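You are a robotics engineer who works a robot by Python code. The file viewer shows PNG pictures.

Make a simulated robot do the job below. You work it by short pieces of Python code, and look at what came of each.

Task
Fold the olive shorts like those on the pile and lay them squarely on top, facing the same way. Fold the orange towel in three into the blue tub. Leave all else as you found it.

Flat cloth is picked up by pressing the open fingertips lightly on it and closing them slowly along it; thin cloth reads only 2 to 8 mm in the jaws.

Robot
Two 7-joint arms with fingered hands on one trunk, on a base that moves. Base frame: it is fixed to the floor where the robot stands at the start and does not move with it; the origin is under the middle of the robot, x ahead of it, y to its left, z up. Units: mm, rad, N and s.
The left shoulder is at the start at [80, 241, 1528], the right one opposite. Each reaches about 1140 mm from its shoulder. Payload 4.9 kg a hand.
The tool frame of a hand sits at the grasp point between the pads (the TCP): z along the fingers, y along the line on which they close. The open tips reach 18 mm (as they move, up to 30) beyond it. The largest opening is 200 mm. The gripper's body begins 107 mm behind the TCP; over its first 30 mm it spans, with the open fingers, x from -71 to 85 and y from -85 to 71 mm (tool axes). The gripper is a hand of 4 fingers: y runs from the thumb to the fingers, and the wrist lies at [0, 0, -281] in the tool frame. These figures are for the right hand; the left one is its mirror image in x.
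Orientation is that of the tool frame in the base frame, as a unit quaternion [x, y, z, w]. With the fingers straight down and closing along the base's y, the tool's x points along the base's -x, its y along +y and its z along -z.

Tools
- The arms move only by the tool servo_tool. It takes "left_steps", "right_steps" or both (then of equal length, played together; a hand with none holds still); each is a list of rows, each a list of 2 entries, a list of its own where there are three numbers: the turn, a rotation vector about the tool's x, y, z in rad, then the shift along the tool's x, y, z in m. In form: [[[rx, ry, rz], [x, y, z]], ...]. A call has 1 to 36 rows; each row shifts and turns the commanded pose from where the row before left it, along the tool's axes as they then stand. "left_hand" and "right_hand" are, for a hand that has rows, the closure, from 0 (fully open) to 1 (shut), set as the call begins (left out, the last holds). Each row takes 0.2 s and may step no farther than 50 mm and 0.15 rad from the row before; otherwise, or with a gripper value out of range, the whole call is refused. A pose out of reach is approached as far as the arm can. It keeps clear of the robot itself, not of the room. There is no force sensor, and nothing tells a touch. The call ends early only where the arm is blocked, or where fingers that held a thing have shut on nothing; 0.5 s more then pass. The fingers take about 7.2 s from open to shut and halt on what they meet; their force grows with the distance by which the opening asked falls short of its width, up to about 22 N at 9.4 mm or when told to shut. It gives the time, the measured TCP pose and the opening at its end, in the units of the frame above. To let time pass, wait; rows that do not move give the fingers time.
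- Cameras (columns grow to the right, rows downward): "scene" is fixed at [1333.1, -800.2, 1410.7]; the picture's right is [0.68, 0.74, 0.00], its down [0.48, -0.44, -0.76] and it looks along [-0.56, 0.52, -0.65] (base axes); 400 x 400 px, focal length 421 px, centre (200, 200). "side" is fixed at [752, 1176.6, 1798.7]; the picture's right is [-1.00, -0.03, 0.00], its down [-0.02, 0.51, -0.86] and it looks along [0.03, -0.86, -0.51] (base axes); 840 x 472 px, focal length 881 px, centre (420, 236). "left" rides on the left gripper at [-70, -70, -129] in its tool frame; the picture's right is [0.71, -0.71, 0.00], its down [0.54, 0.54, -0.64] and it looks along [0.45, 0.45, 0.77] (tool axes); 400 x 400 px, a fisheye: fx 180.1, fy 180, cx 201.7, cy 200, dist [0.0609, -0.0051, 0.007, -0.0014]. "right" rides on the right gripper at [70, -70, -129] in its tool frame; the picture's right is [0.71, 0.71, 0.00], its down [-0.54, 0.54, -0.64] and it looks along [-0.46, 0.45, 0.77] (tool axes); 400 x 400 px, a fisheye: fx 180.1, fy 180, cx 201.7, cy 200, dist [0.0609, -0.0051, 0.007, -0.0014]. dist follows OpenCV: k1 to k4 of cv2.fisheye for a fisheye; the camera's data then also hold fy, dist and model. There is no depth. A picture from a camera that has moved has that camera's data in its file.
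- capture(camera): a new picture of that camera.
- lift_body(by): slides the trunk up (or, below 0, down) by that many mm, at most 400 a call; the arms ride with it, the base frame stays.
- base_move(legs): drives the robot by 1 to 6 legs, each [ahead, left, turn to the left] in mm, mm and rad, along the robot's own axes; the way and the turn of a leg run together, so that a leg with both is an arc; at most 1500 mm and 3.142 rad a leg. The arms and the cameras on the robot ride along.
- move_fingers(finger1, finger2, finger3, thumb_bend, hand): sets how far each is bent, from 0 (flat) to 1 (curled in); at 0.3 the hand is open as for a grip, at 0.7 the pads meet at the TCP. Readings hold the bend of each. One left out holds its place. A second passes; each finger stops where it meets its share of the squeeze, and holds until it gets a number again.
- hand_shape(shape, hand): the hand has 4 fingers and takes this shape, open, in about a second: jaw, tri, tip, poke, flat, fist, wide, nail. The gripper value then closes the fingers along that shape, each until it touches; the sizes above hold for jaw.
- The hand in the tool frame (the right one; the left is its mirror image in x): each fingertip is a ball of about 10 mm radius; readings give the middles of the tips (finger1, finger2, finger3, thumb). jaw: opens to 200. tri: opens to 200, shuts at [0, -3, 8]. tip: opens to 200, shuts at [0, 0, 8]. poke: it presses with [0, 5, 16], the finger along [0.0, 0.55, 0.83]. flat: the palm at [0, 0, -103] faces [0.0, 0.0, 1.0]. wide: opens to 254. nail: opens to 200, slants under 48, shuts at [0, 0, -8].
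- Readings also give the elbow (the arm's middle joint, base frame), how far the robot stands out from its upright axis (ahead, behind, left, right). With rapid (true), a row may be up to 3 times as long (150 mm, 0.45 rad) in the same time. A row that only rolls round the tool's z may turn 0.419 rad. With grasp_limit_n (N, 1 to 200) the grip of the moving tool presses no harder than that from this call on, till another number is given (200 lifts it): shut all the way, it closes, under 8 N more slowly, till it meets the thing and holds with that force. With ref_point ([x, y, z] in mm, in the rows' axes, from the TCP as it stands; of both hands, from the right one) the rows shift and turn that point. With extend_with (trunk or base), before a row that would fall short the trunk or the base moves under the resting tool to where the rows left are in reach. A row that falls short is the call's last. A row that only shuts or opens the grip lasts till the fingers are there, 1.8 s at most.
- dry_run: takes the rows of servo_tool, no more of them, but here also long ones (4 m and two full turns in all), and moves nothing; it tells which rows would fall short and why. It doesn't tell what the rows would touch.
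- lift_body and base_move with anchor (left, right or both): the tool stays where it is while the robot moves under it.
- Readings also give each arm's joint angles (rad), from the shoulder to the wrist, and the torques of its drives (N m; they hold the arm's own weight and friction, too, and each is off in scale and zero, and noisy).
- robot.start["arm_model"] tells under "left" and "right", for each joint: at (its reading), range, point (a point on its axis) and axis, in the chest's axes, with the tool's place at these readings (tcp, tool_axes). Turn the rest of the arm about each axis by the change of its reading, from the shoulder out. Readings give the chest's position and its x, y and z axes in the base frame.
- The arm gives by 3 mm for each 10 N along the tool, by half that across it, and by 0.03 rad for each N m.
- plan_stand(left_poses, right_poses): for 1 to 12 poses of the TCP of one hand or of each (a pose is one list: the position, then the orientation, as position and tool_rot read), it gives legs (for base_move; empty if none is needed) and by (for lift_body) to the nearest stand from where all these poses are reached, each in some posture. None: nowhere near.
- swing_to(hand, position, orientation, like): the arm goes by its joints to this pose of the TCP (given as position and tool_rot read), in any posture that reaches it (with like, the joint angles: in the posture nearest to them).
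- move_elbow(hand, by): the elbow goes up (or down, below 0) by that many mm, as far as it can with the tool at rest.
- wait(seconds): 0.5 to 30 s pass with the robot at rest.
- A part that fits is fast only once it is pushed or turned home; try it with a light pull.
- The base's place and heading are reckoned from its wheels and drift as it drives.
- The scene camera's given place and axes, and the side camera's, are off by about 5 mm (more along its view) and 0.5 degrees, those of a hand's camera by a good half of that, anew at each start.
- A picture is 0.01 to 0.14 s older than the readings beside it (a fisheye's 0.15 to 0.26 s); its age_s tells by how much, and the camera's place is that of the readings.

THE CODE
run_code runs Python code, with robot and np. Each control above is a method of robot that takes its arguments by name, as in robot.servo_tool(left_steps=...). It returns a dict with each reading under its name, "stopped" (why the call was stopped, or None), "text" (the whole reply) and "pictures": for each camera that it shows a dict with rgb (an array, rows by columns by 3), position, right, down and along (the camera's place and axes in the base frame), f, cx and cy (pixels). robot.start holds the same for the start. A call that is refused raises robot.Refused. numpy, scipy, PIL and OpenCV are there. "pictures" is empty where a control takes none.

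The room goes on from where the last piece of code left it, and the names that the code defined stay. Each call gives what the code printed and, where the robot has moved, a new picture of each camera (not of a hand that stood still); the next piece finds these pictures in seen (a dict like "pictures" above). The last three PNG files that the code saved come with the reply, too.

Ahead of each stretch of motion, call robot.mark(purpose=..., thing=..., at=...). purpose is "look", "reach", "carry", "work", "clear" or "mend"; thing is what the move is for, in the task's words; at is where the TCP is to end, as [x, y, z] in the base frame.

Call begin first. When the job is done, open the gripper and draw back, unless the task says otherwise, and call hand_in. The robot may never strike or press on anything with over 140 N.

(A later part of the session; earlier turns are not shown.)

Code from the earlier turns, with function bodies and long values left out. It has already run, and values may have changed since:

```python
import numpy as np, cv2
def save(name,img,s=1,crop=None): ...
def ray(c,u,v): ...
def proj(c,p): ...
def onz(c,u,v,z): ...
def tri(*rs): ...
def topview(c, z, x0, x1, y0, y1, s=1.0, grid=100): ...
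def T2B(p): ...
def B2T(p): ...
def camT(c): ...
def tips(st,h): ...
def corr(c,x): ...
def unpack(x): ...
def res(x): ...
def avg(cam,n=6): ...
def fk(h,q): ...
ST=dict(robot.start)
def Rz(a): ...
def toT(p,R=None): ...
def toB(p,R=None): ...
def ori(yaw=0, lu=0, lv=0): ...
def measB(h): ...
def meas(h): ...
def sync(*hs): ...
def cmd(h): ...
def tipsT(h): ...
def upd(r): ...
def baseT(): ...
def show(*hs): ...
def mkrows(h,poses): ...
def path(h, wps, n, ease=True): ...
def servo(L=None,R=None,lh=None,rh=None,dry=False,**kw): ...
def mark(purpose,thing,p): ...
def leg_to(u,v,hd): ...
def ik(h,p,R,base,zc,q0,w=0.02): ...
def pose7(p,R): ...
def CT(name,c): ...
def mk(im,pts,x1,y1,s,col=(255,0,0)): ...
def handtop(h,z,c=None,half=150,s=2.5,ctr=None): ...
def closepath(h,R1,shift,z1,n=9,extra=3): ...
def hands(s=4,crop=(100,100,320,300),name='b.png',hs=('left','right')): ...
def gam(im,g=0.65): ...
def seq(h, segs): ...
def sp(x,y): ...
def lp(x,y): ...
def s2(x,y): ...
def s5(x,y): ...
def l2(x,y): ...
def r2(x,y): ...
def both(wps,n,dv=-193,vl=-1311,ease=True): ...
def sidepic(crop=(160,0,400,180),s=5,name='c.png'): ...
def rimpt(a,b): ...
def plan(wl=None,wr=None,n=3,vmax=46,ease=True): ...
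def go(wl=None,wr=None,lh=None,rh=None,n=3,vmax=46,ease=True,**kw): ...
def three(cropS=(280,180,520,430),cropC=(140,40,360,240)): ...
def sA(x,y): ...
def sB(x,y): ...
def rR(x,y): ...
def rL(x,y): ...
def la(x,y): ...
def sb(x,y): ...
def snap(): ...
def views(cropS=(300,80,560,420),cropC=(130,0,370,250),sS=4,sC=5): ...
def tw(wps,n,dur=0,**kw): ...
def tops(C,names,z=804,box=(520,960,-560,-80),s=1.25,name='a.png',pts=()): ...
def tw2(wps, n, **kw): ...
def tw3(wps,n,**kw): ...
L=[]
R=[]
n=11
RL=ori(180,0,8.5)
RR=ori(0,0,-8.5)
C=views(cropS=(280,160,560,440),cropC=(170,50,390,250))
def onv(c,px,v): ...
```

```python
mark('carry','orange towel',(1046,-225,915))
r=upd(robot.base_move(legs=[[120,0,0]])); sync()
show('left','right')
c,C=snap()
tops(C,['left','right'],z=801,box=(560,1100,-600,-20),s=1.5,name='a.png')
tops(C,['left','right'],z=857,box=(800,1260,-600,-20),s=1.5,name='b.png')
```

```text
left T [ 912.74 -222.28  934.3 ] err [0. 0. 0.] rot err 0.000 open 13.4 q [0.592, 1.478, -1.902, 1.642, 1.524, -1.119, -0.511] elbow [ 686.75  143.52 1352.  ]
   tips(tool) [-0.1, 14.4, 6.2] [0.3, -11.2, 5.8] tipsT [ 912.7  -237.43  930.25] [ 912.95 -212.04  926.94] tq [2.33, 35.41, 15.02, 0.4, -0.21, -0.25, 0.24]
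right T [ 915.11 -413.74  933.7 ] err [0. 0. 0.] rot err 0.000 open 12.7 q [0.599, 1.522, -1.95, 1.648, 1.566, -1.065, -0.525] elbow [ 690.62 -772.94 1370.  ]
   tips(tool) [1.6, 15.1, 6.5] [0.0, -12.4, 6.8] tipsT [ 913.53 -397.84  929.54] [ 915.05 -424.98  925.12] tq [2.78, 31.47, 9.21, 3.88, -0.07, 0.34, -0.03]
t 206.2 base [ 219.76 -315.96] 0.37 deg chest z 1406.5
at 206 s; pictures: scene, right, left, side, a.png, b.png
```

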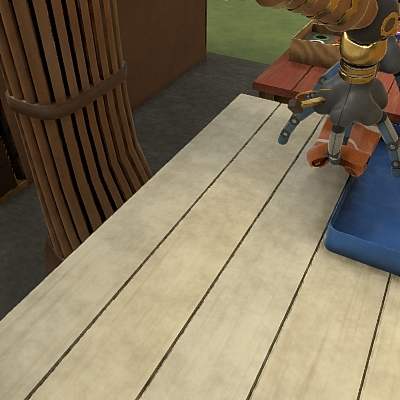

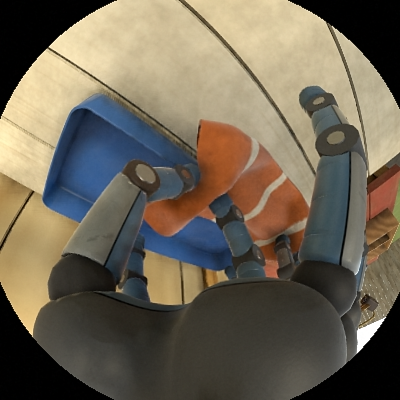

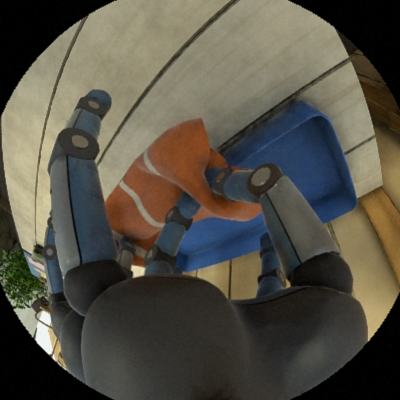

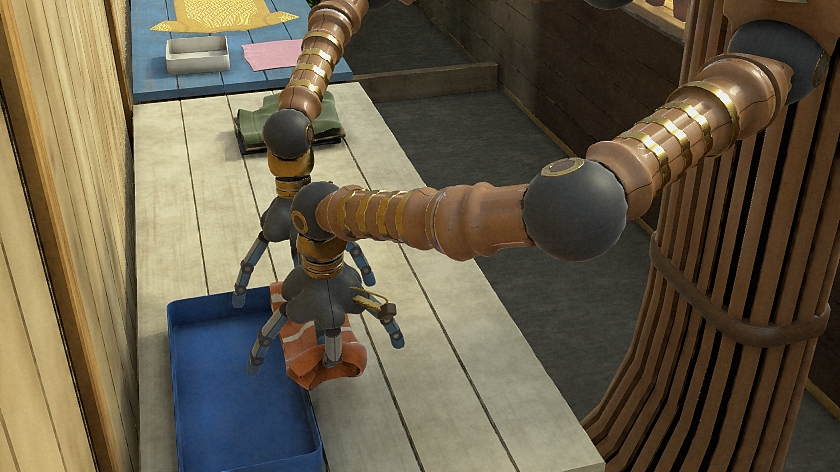

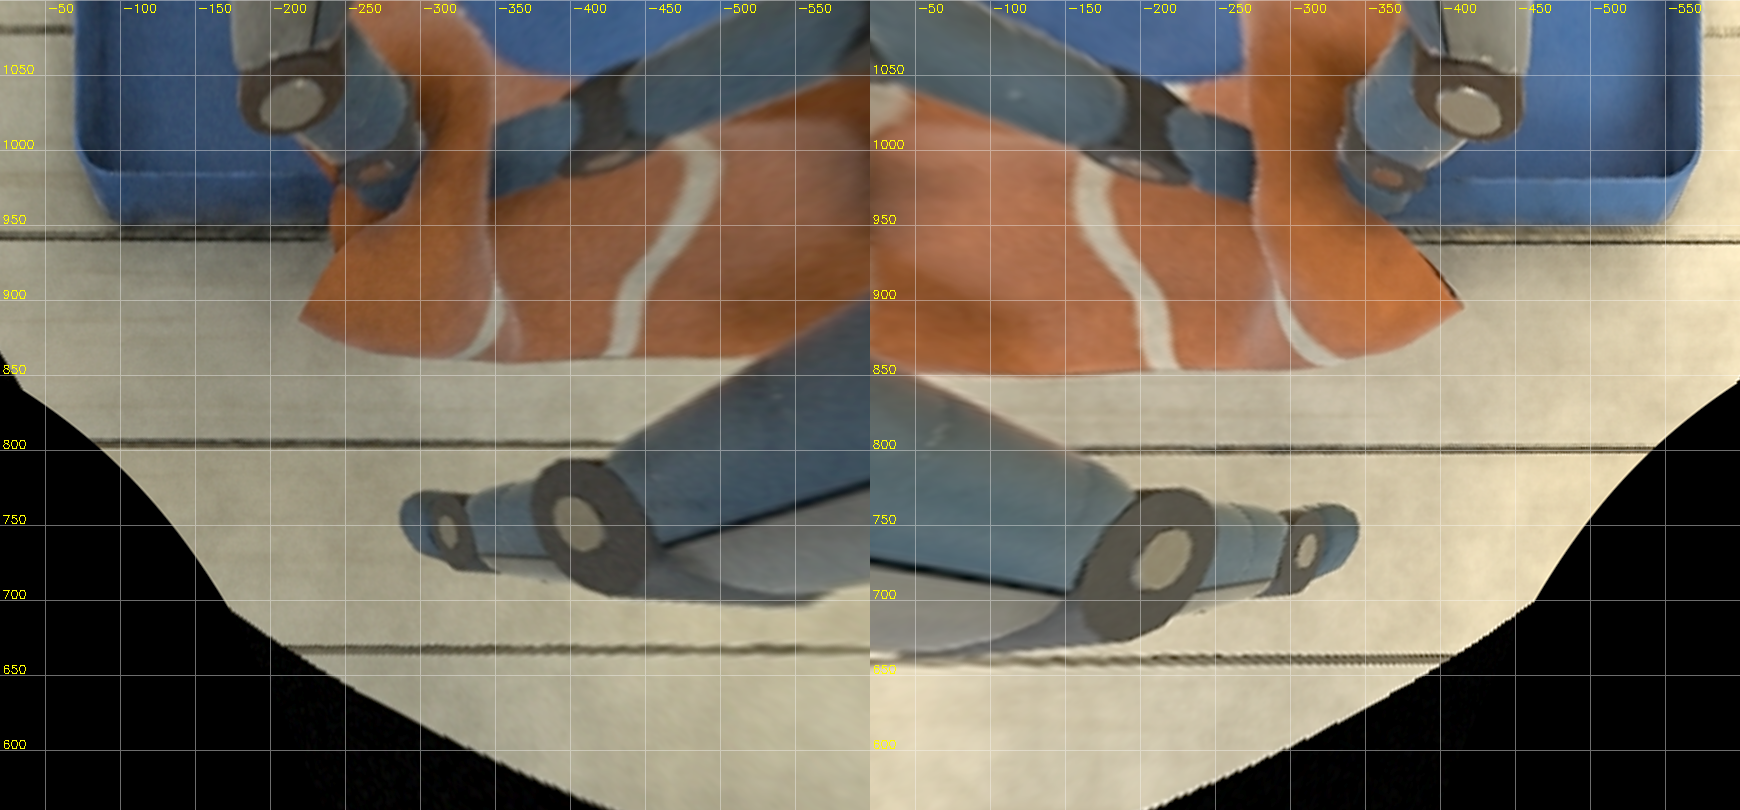

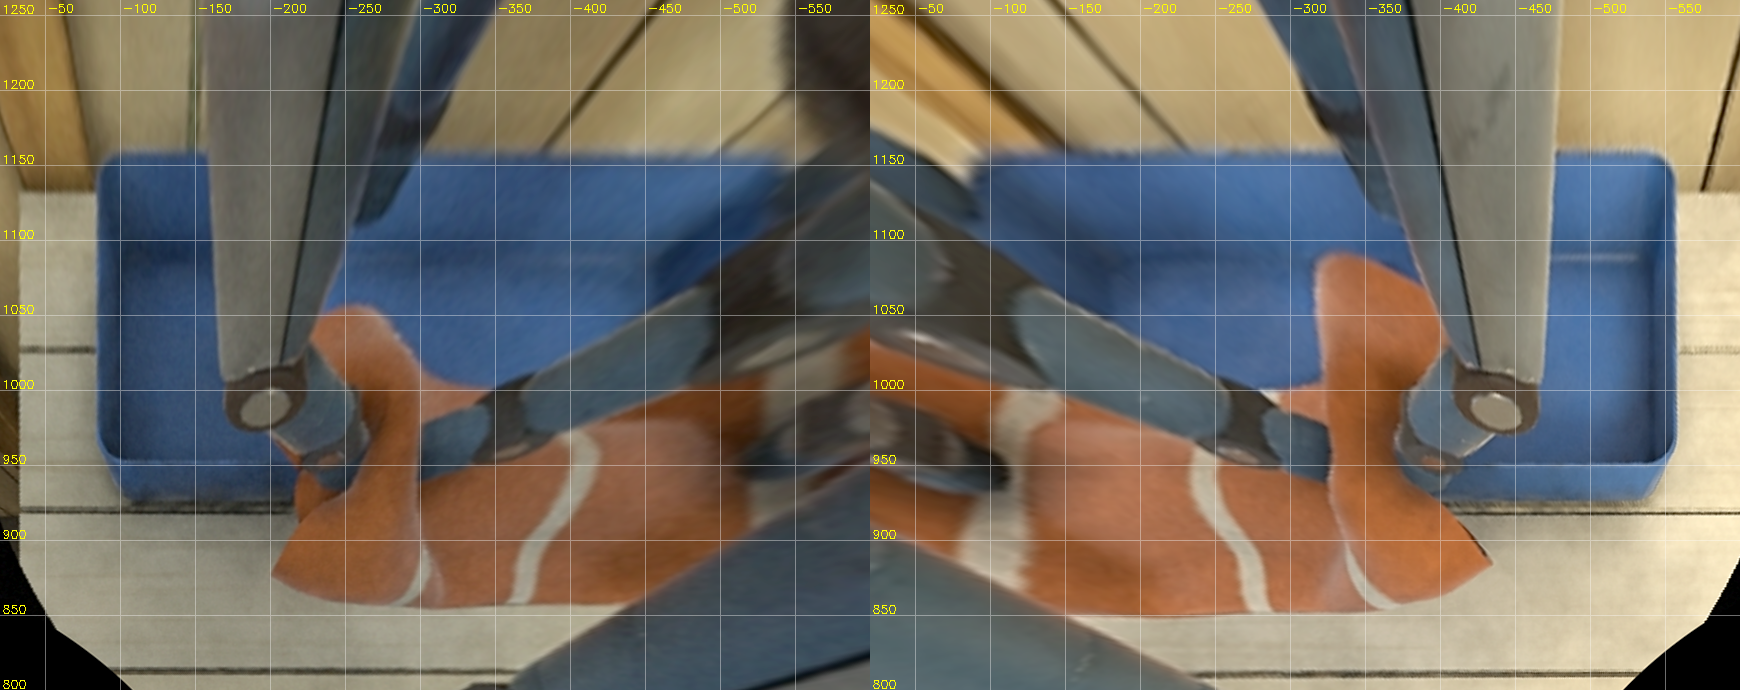

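```python
mark('carry','orange towel',(1053,-225,886))
RL=ori(180,0,8.5); RR=ori(0,0,-8.5)
r=go([((1020,-224,932),RL),((1050,-225,912),RL),((1053,-225,888),RL)],[((1020,-416,932),RR),((1050,-417,912),RR),((1053,-417,888),RR)],n=7)
show('left','right')
for h in('left','right'): print(tipsT(h))
C=views(cropS=(130,200,400,472),cropC=(280,60,400,290))
```

```text
left T [1052.27 -224.77  888.3 ] err [-0.73  0.23  0.3 ] rot err 0.003 open 13.4 q [0.347, 1.363, -1.822, 1.021, 1.641, -1.15, -0.909] elbow [ 720.4    38.34 1304.  ]
   tips(tool) [-0.1, 14.4, 6.2] [0.3, -11.2, 5.8] tipsT [1052.2  -239.94  884.32] [1052.56 -214.57  880.89] tq [2.48, 41.69, 12.22, -0.77, -0.21, -0.2, 0.29]
right T [1052.28 -417.37  889.1 ] err [-0.72 -0.37  1.1 ] rot err 0.001 open 12.7 q [0.375, 1.389, -1.869, 1.042, 1.682, -1.126, -0.916] elbow [ 722.25 -677.01 1313.  ]
   tips(tool) [1.6, 15.1, 6.5] [0.0, -12.4, 6.8] tipsT [1050.69 -401.48  884.9 ] [1052.26 -428.64  880.55] tq [3.02, 37.52, 6.92, 3.39, -0.16, 0.26, -0.05]
t 208.5 base [ 219.76 -315.96] 0.37 deg chest z 1405.9
[[ 937.68 -225.03  881.74]
 [1052.2  -239.94  884.32]
 [1167.68 -225.97  882.54]
 [1052.56 -214.57  880.89]]
[[ 936.27 -416.24  883.45]
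 [1050.69 -401.48  884.9 ]
 [1167.97 -416.47  882.42]
 [1052.26 -428.64  880.55]]
at 209 s; pictures: scene, right, left, side, a.png, b.png, c.png
```

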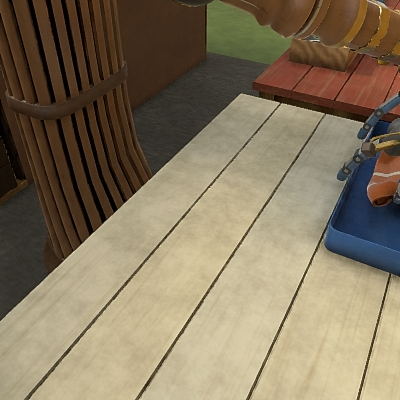

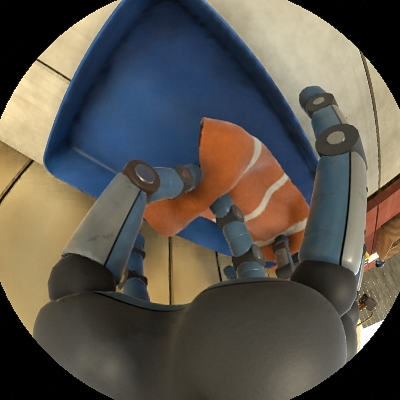

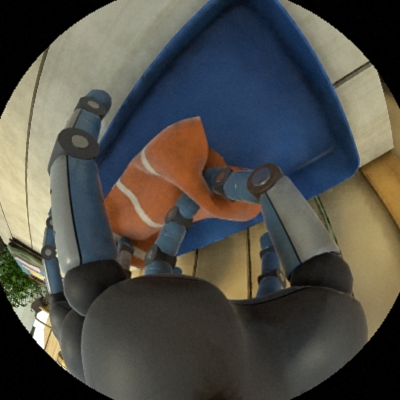

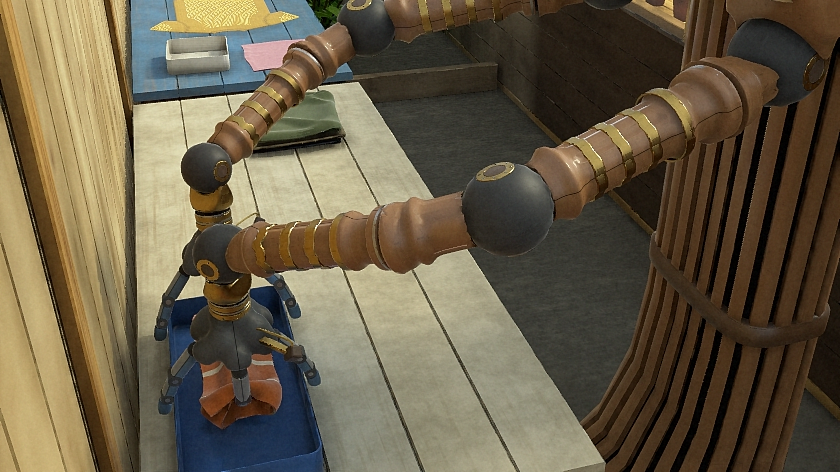

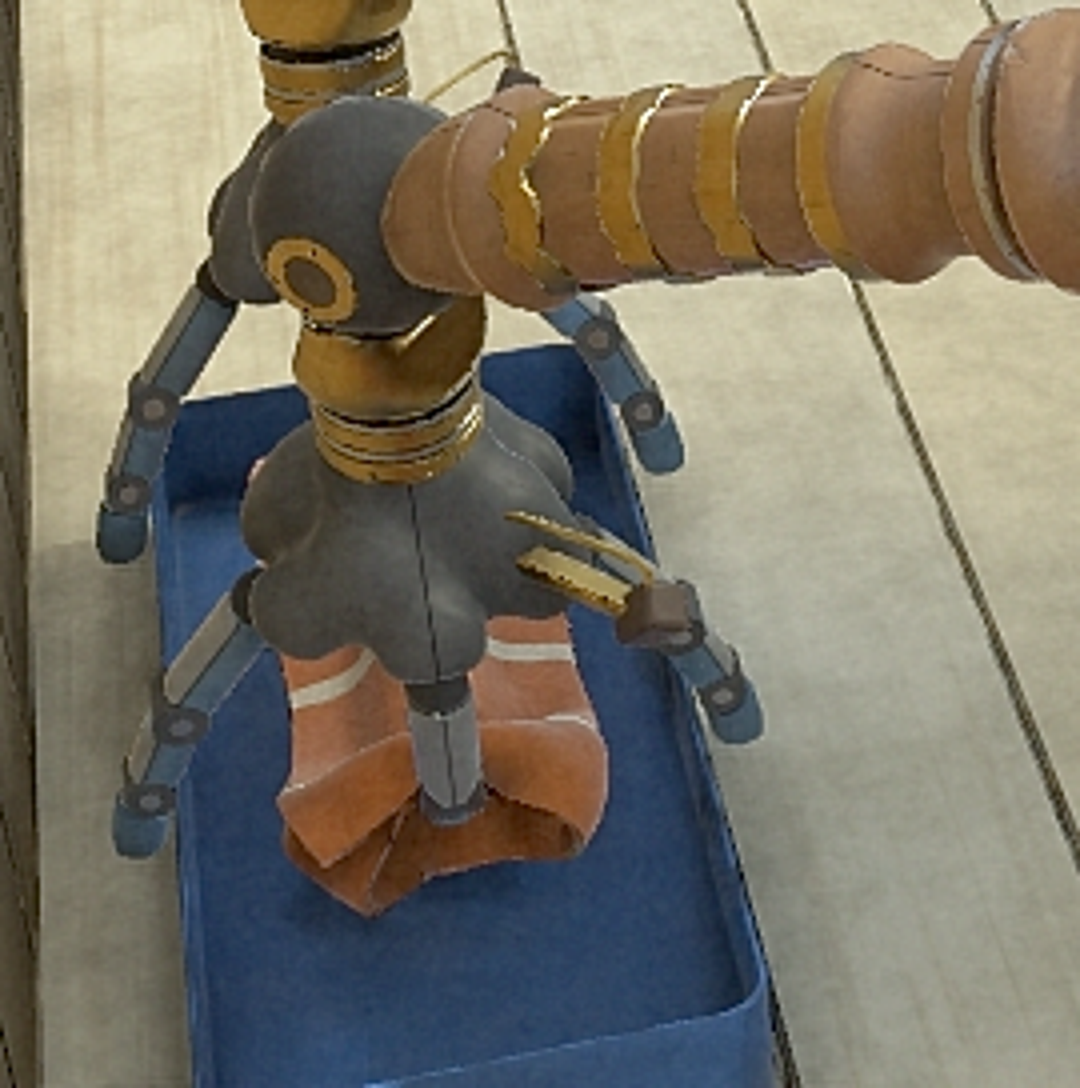

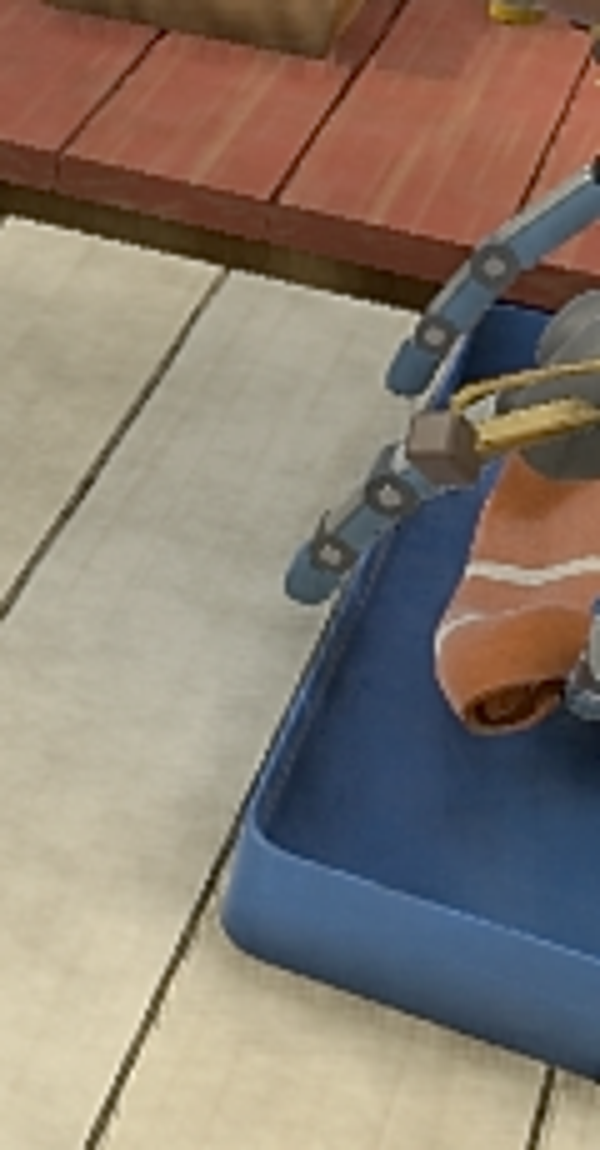

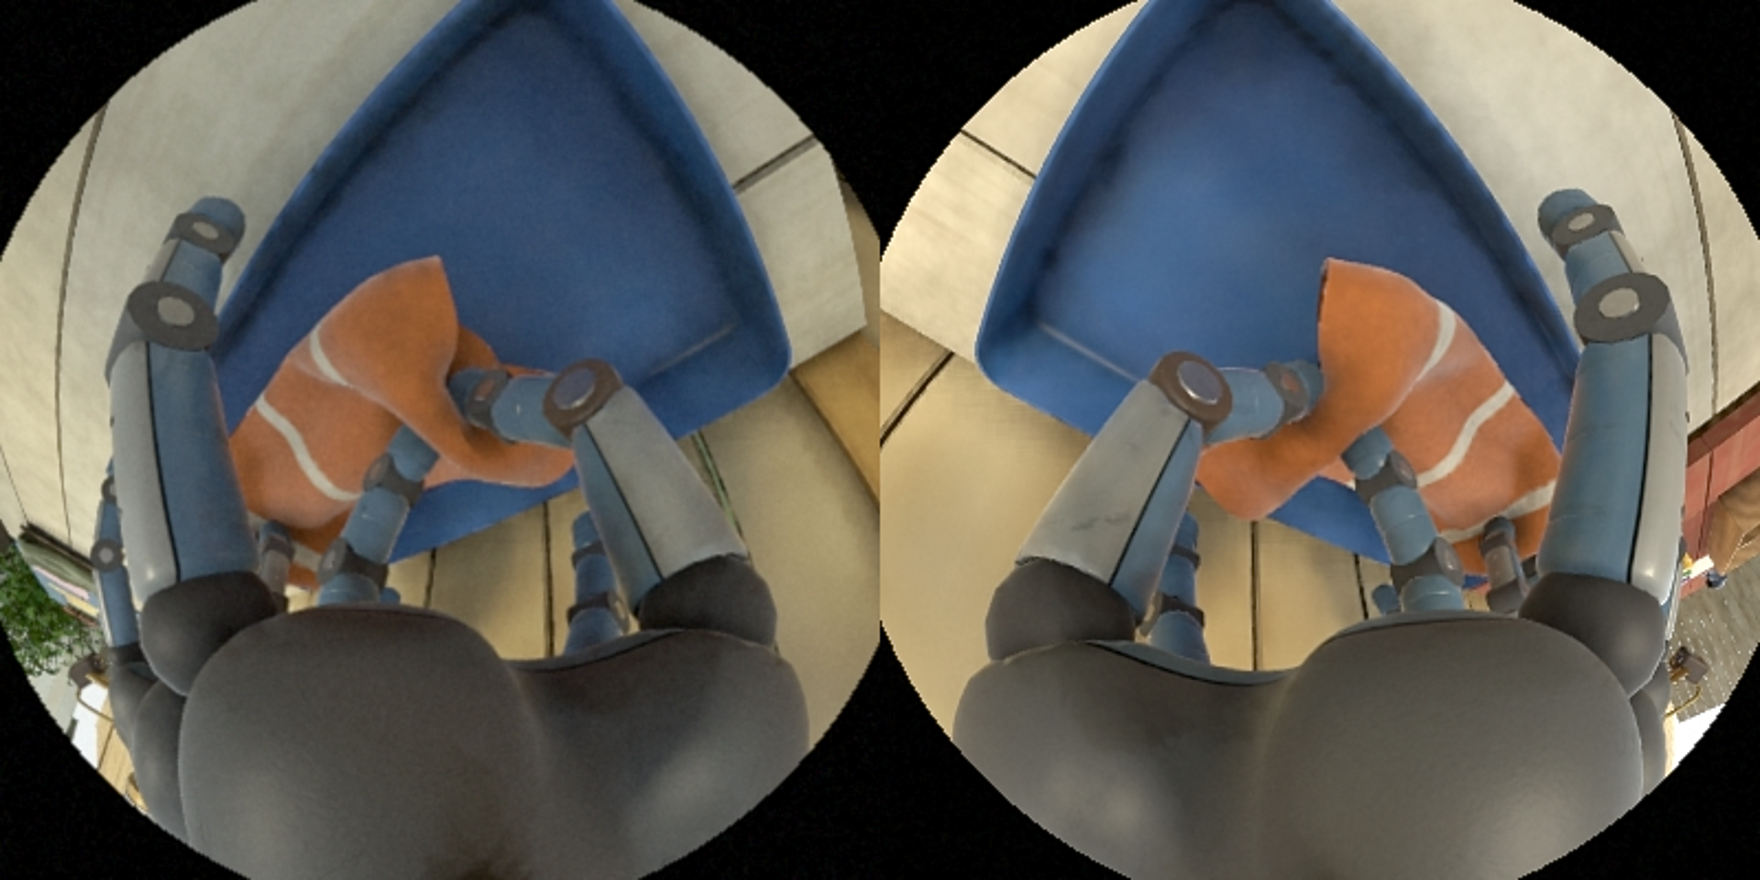

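```python
mark('carry','orange towel',(1054,-225,842))
r=upd(robot.move_fingers(finger1=0,finger3=0,hand='left'))
print(ST['left_bend'],ST['left_grip_width'],ST['left_fingertips'])
if ST['left_grip_width']<15.5 and ST['left_grip_width']>9:
    r=upd(robot.move_fingers(finger1=0,finger3=0,hand='right'))
    print(ST['right_bend'],ST['right_grip_width'],ST['right_fingertips'])
show('left','right')
C=views(cropS=(130,200,400,472),cropC=(280,60,400,290))
```

```text
[0.07, 0.69, 0.08, 0.68] 125.7 [[-138.7, 0.5, -9.7], [-0.1, 14.4, 6.2], [139.2, 0.0, -8.9], [0.3, -11.2, 5.8]]
left T [1052.3  -224.68  888.3 ] err [-0.7   0.32  0.3 ] rot err 0.003 open 125.7 q [0.347, 1.363, -1.822, 1.021, 1.641, -1.15, -0.909] elbow [ 720.4    38.34 1304.  ]
   tips(tool) [-0.1, 14.4, 6.2] [0.3, -11.2, 5.8] tipsT [1052.23 -239.84  884.32] [1052.59 -214.47  880.89] tq [2.11, 41.18, 12.12, -0.95, -0.2, -0.21, 0.21]
right T [1052.15 -417.12  889.1 ] err [-0.85 -0.12  1.1 ] rot err 0.001 open 12.7 q [0.375, 1.389, -1.869, 1.042, 1.682, -1.126, -0.918] elbow [ 722.25 -677.01 1313.  ]
   tips(tool) [1.6, 15.1, 6.5] [0.0, -12.4, 6.8] tipsT [1050.56 -401.23  884.9 ] [1052.13 -428.38  880.55] tq [2.17, 36.53, 7.4, 2.28, -0.2, 0.27, -0.13]
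t 210.0 base [ 219.76 -315.96] 0.37 deg chest z 1405.9
at 210 s; pictures: scene, left, side, a.png, b.png, c.png
```

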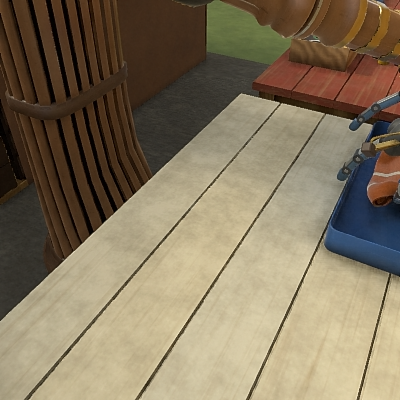

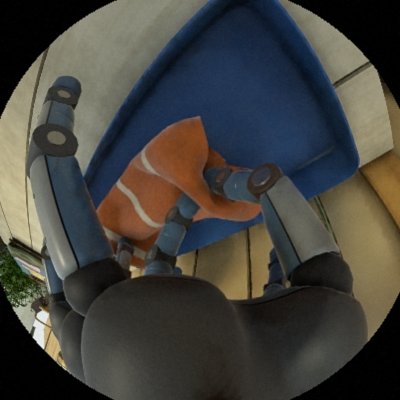

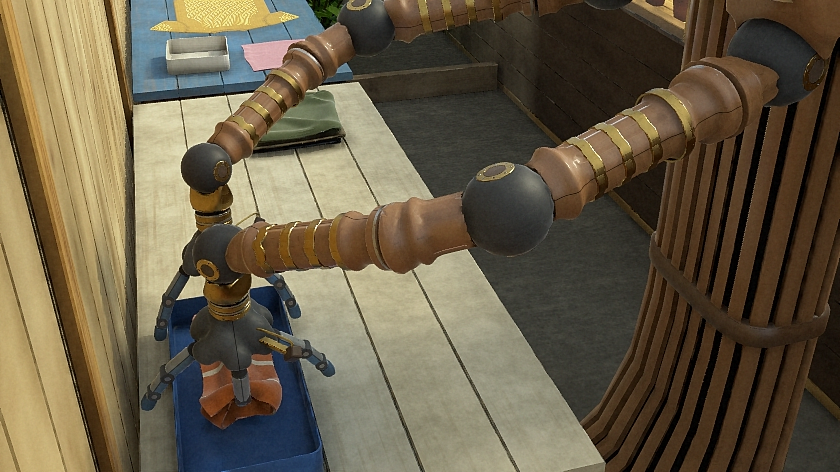

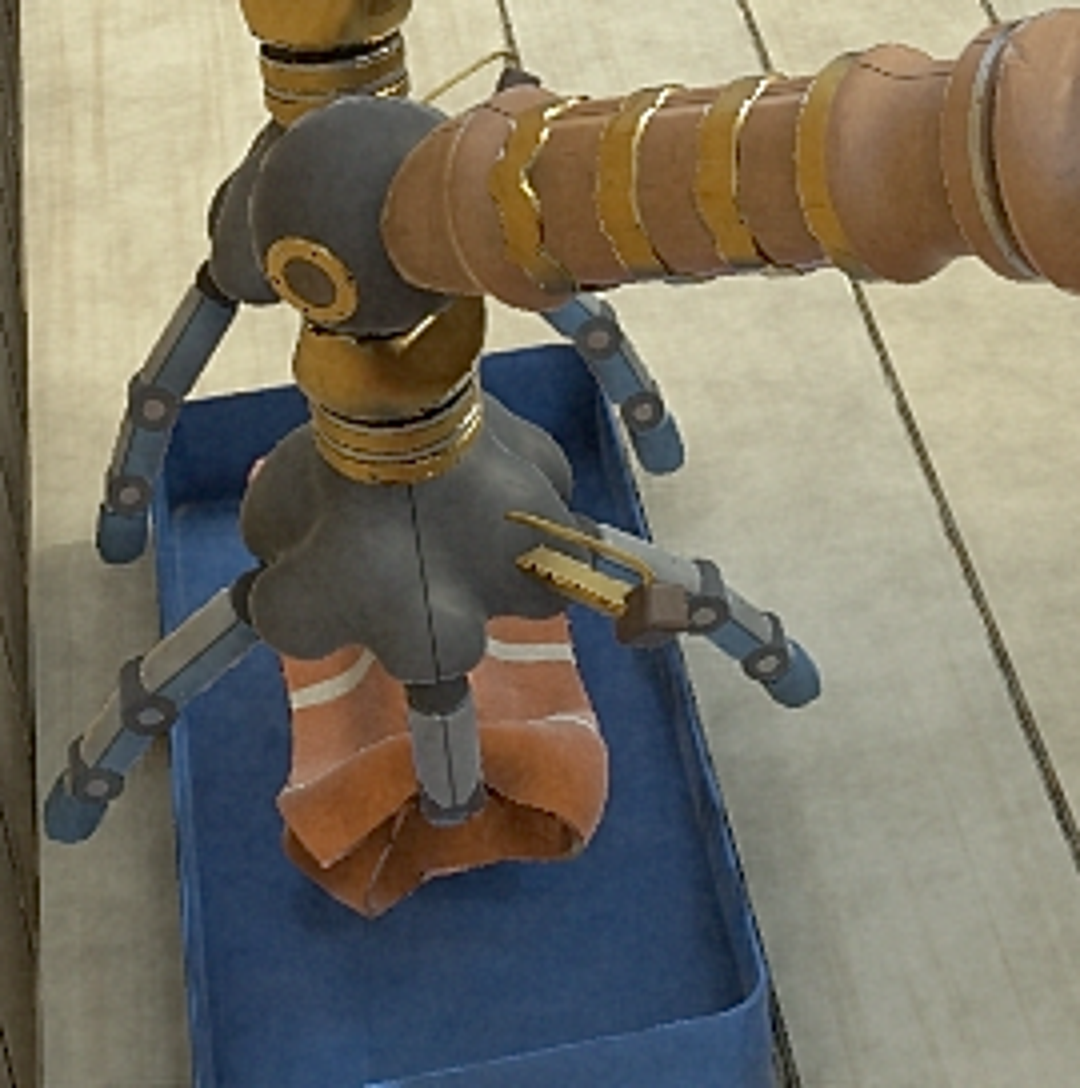

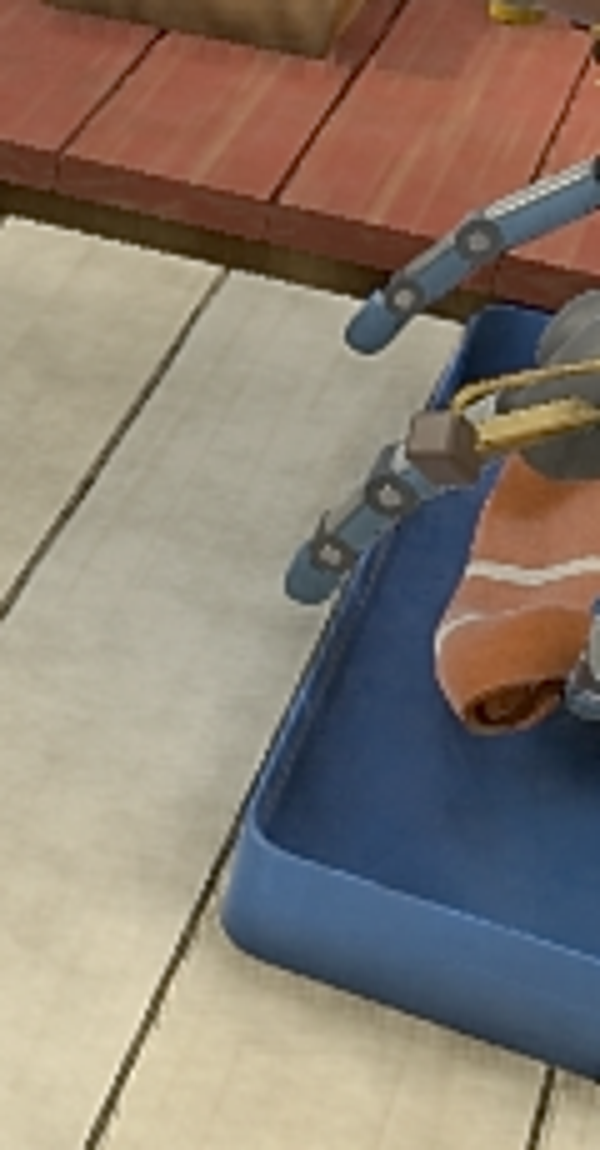

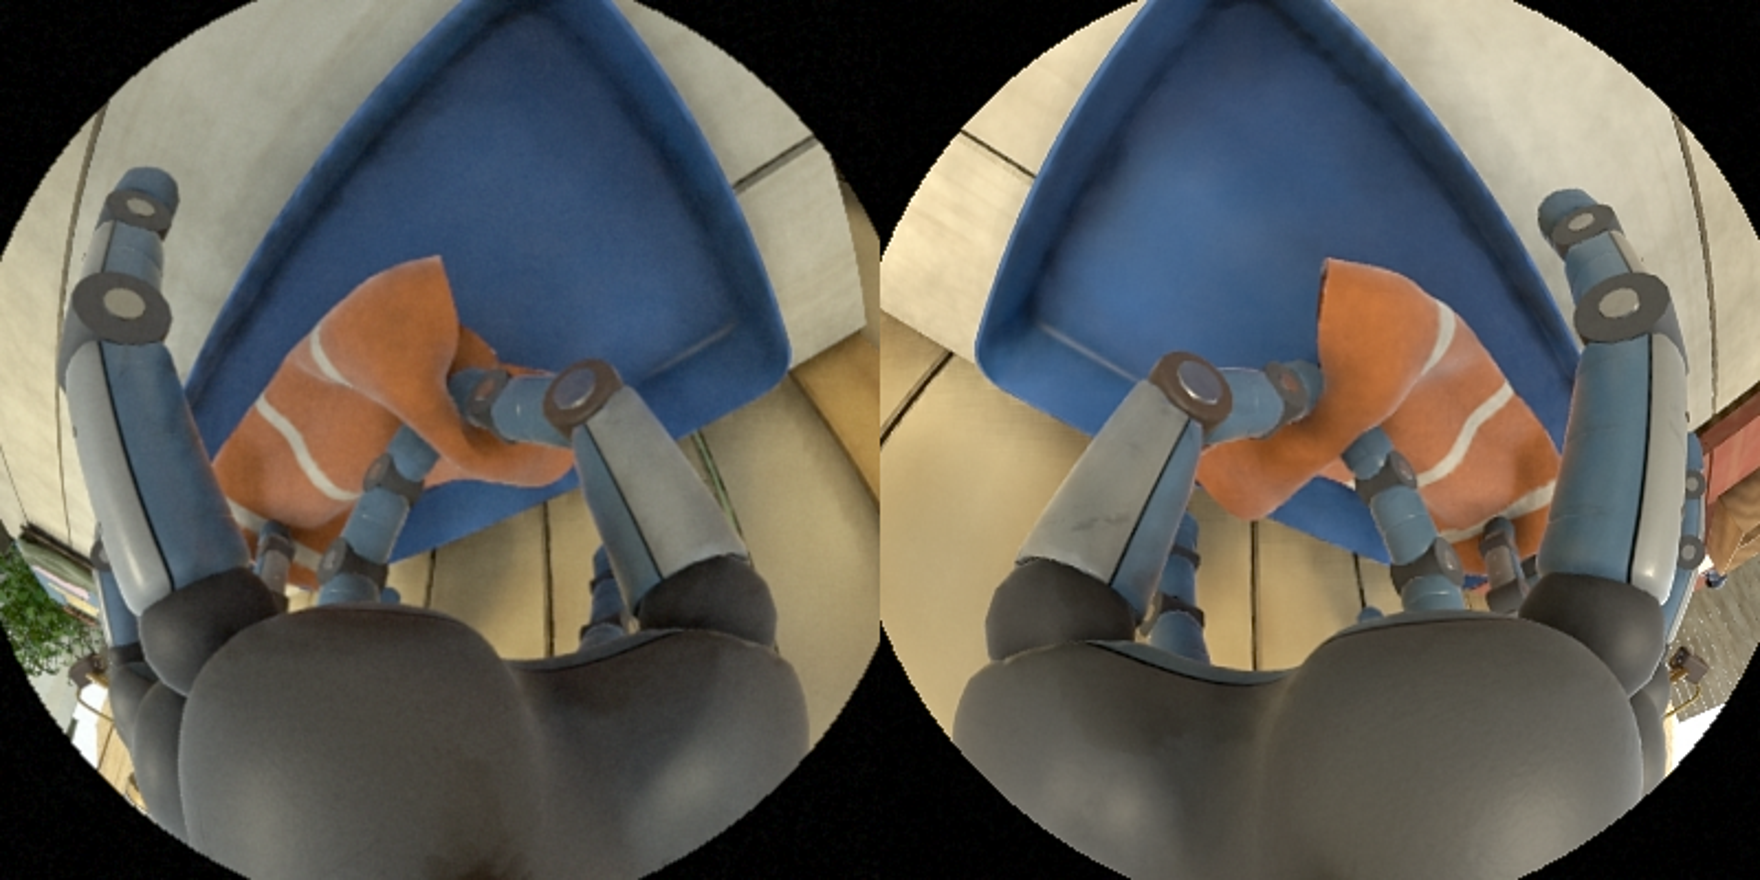

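```python
r=upd(robot.move_fingers(finger1=0,finger3=0,hand='right'))
print(ST['right_bend'],ST['right_fingertips'])
ft=np.array(ST['right_fingertips'])
assert abs(ft[0,0])>134 and abs(ft[2,0])>134 and ft[1,1]-ft[3,1]<31
r=go([((1055,-224,839),RL)],[((1055,-418,839),RR)],n=5)
show('left','right')
for h in('left','right'): print(ST[h+'_bend'],tipsT(h))
C=views(cropS=(130,200,400,472),cropC=(280,60,400,290))
```

```text
[0.11, 0.69, 0.11, 0.68] [[137.8, 0.1, -7.9], [1.6, 15.1, 6.5], [-138.1, -0.4, -7.5], [0.0, -12.4, 6.8]]
left T [1054.89 -224.46  839.7 ] err [-0.11 -0.46  0.7 ] rot err 0.002 open 126.0 q [0.302, 1.288, -1.815, 0.906, 1.62, -1.115, -0.974] elbow [ 716.88   17.42 1272.  ]
   tips(tool) [-0.1, 14.4, 6.2] [0.3, -11.2, 5.8] tipsT [1054.81 -239.62  835.72] [1055.17 -214.25  832.29] tq [2.85, 41.77, 10.83, -0.64, -0.35, -0.16, 0.26]
right T [1054.22 -418.2   839.9 ] err [-0.78 -0.2   0.9 ] rot err 0.004 open 126.8 q [0.332, 1.321, -1.883, 0.932, 1.681, -1.084, -0.979] elbow [ 719.44 -656.17 1283.  ]
   tips(tool) [1.6, 15.1, 6.5] [0.0, -12.4, 6.8] tipsT [1052.61 -402.3   835.74] [1054.19 -429.44  831.32] tq [3.81, 37.92, 6.02, 1.75, -0.24, 0.15, -0.03]
t 212.5 base [ 219.76 -315.96] 0.37 deg chest z 1406.3
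[0.05, 0.69, 0.01, 0.68] [[ 915.4  -223.58  850.41]
 [1054.81 -239.62  835.72]
 [1195.2  -222.99  849.16]
 [1055.17 -214.25  832.29]]
[0.0, 0.69, 0.02, 0.68] [[ 914.65 -419.39  849.64]
 [1052.61 -402.3   835.74]
 [1194.35 -419.59  849.19]
 [1054.19 -429.44  831.32]]
at 212 s; pictures: scene, right, left, side, a.png, b.png, c.png
```

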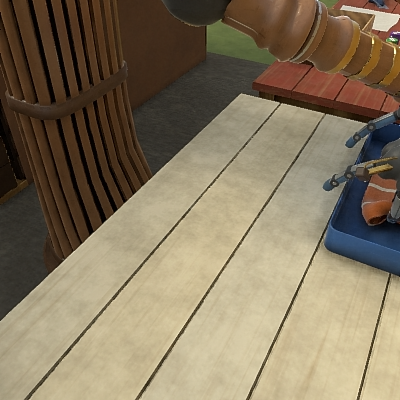

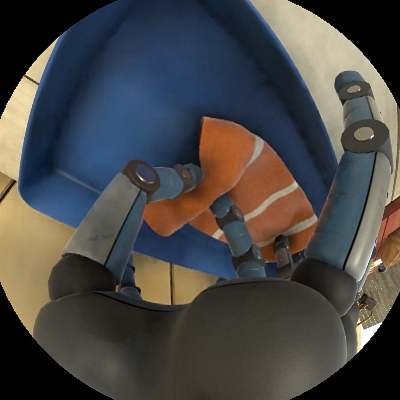

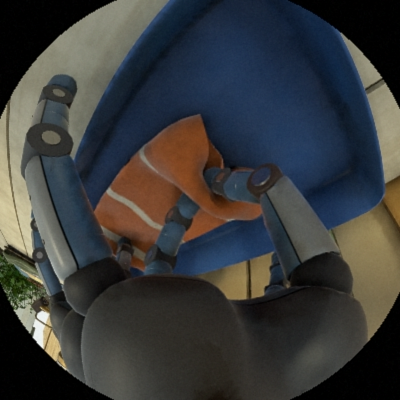

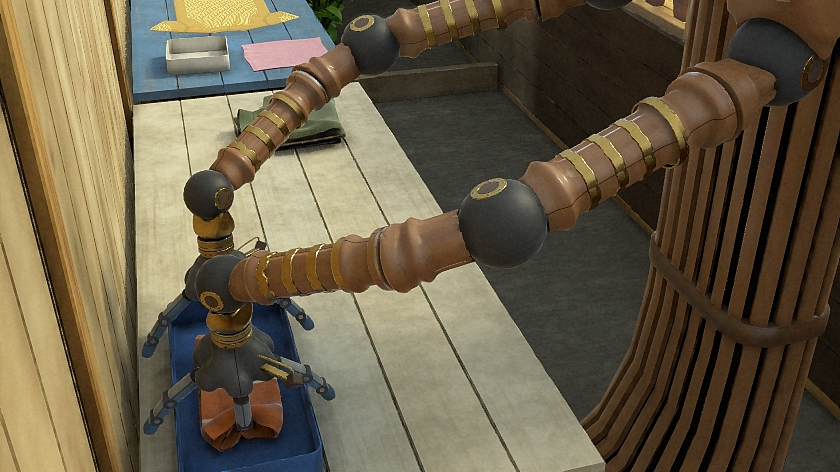

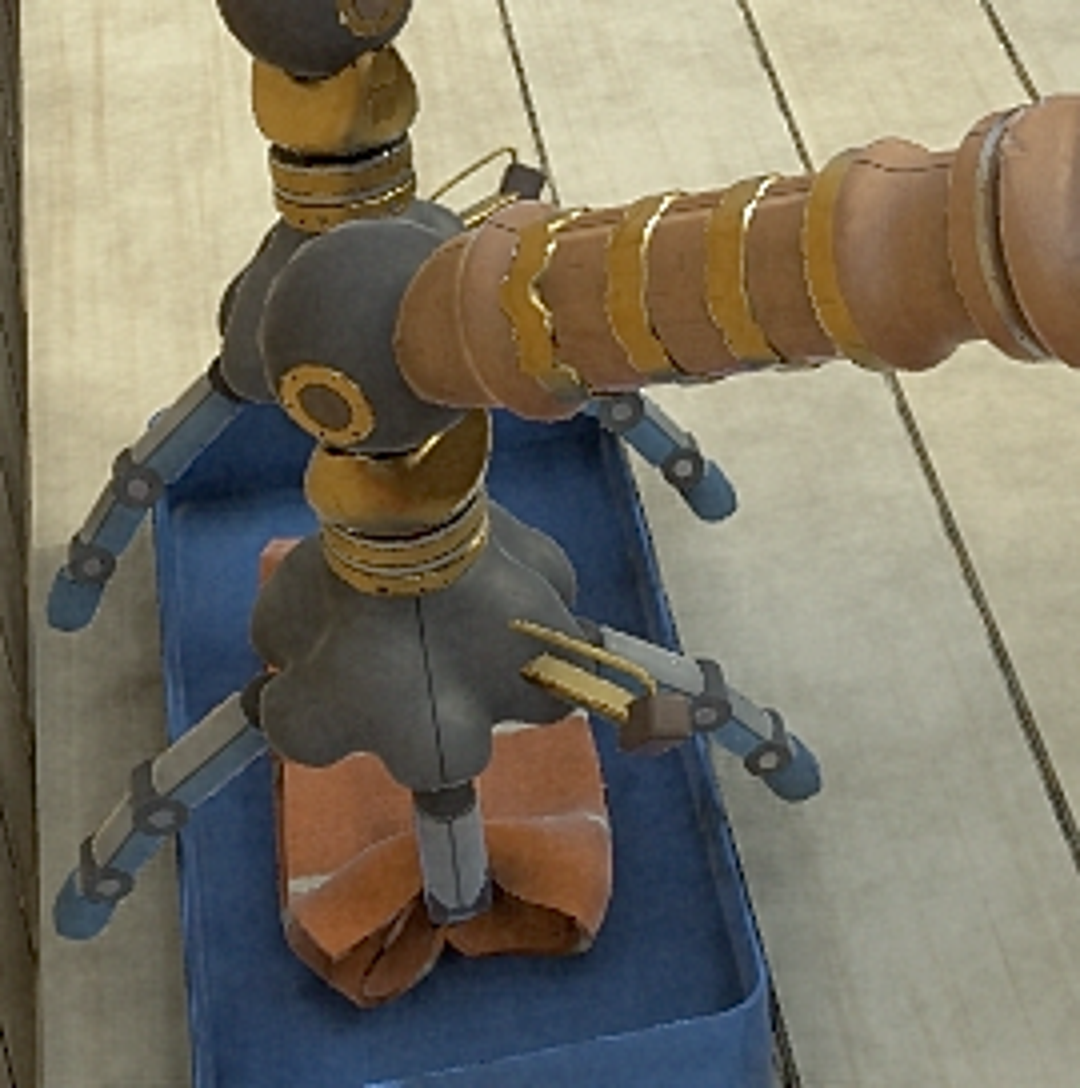

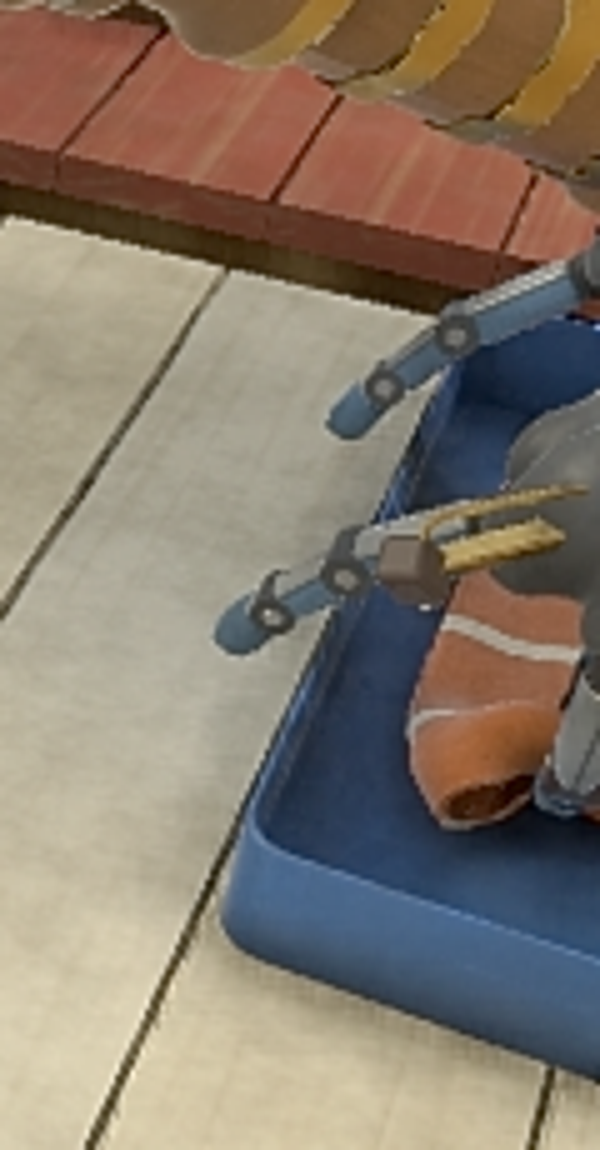

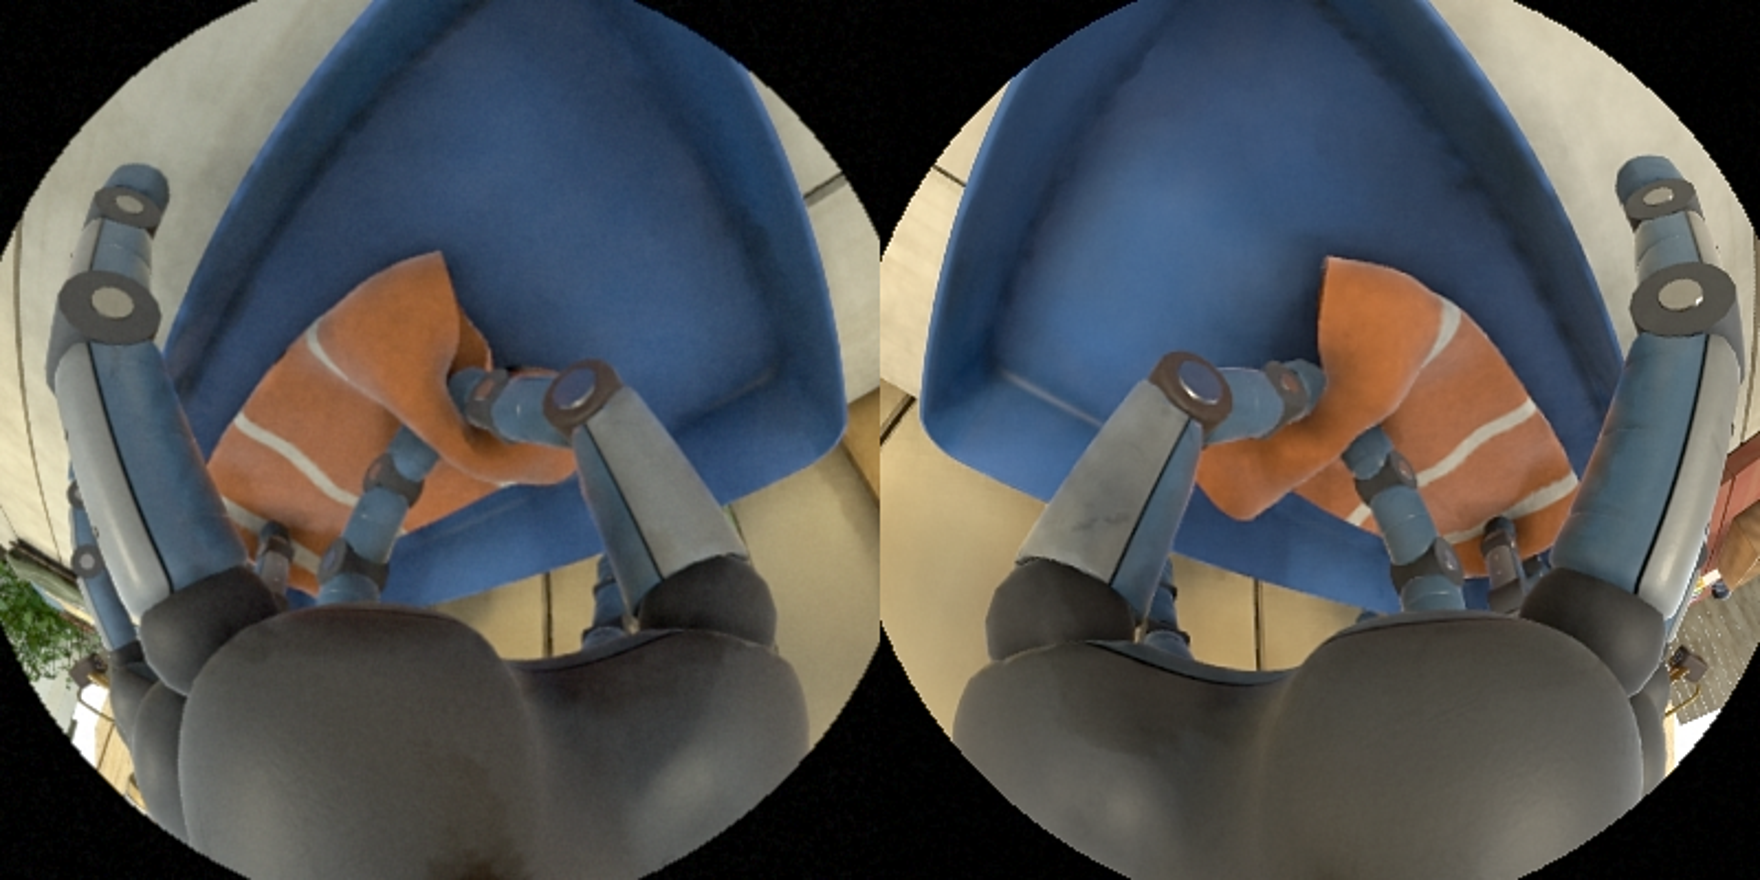

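```python
mark('clear','orange towel',(1055,-224,839))
for h in('left','right'):
    r=upd(robot.move_fingers(finger2=0.68,thumb_bend=0.46,hand=h))
    print(ST[h+'_bend'],ST[h+'_fingertips'],tipsT(h)[[1,3]])
C=views(cropS=(130,200,400,472),cropC=(280,60,400,290))
```

```text
[0.05, 0.68, 0.01, 0.57] [[-139.5, 0.5, -10.6], [0.4, 15.0, 9.5], [140.3, 0.2, -9.7], [0.2, -41.9, 7.6]] [[1054.91 -240.03  832.12]
 [1054.62 -183.48  825.6 ]]
[0.0, 0.68, 0.02, 0.55] [[139.6, 0.2, -9.4], [-0.6, 14.9, 8.3], [-140.1, 0.1, -9.8], [0.2, -48.7, 9.6]] [[1054.96 -402.81  834.09]
 [1054.11 -465.52  823.42]]
at 216 s; pictures: scene, right, left, side, a.png, b.png, c.png
```

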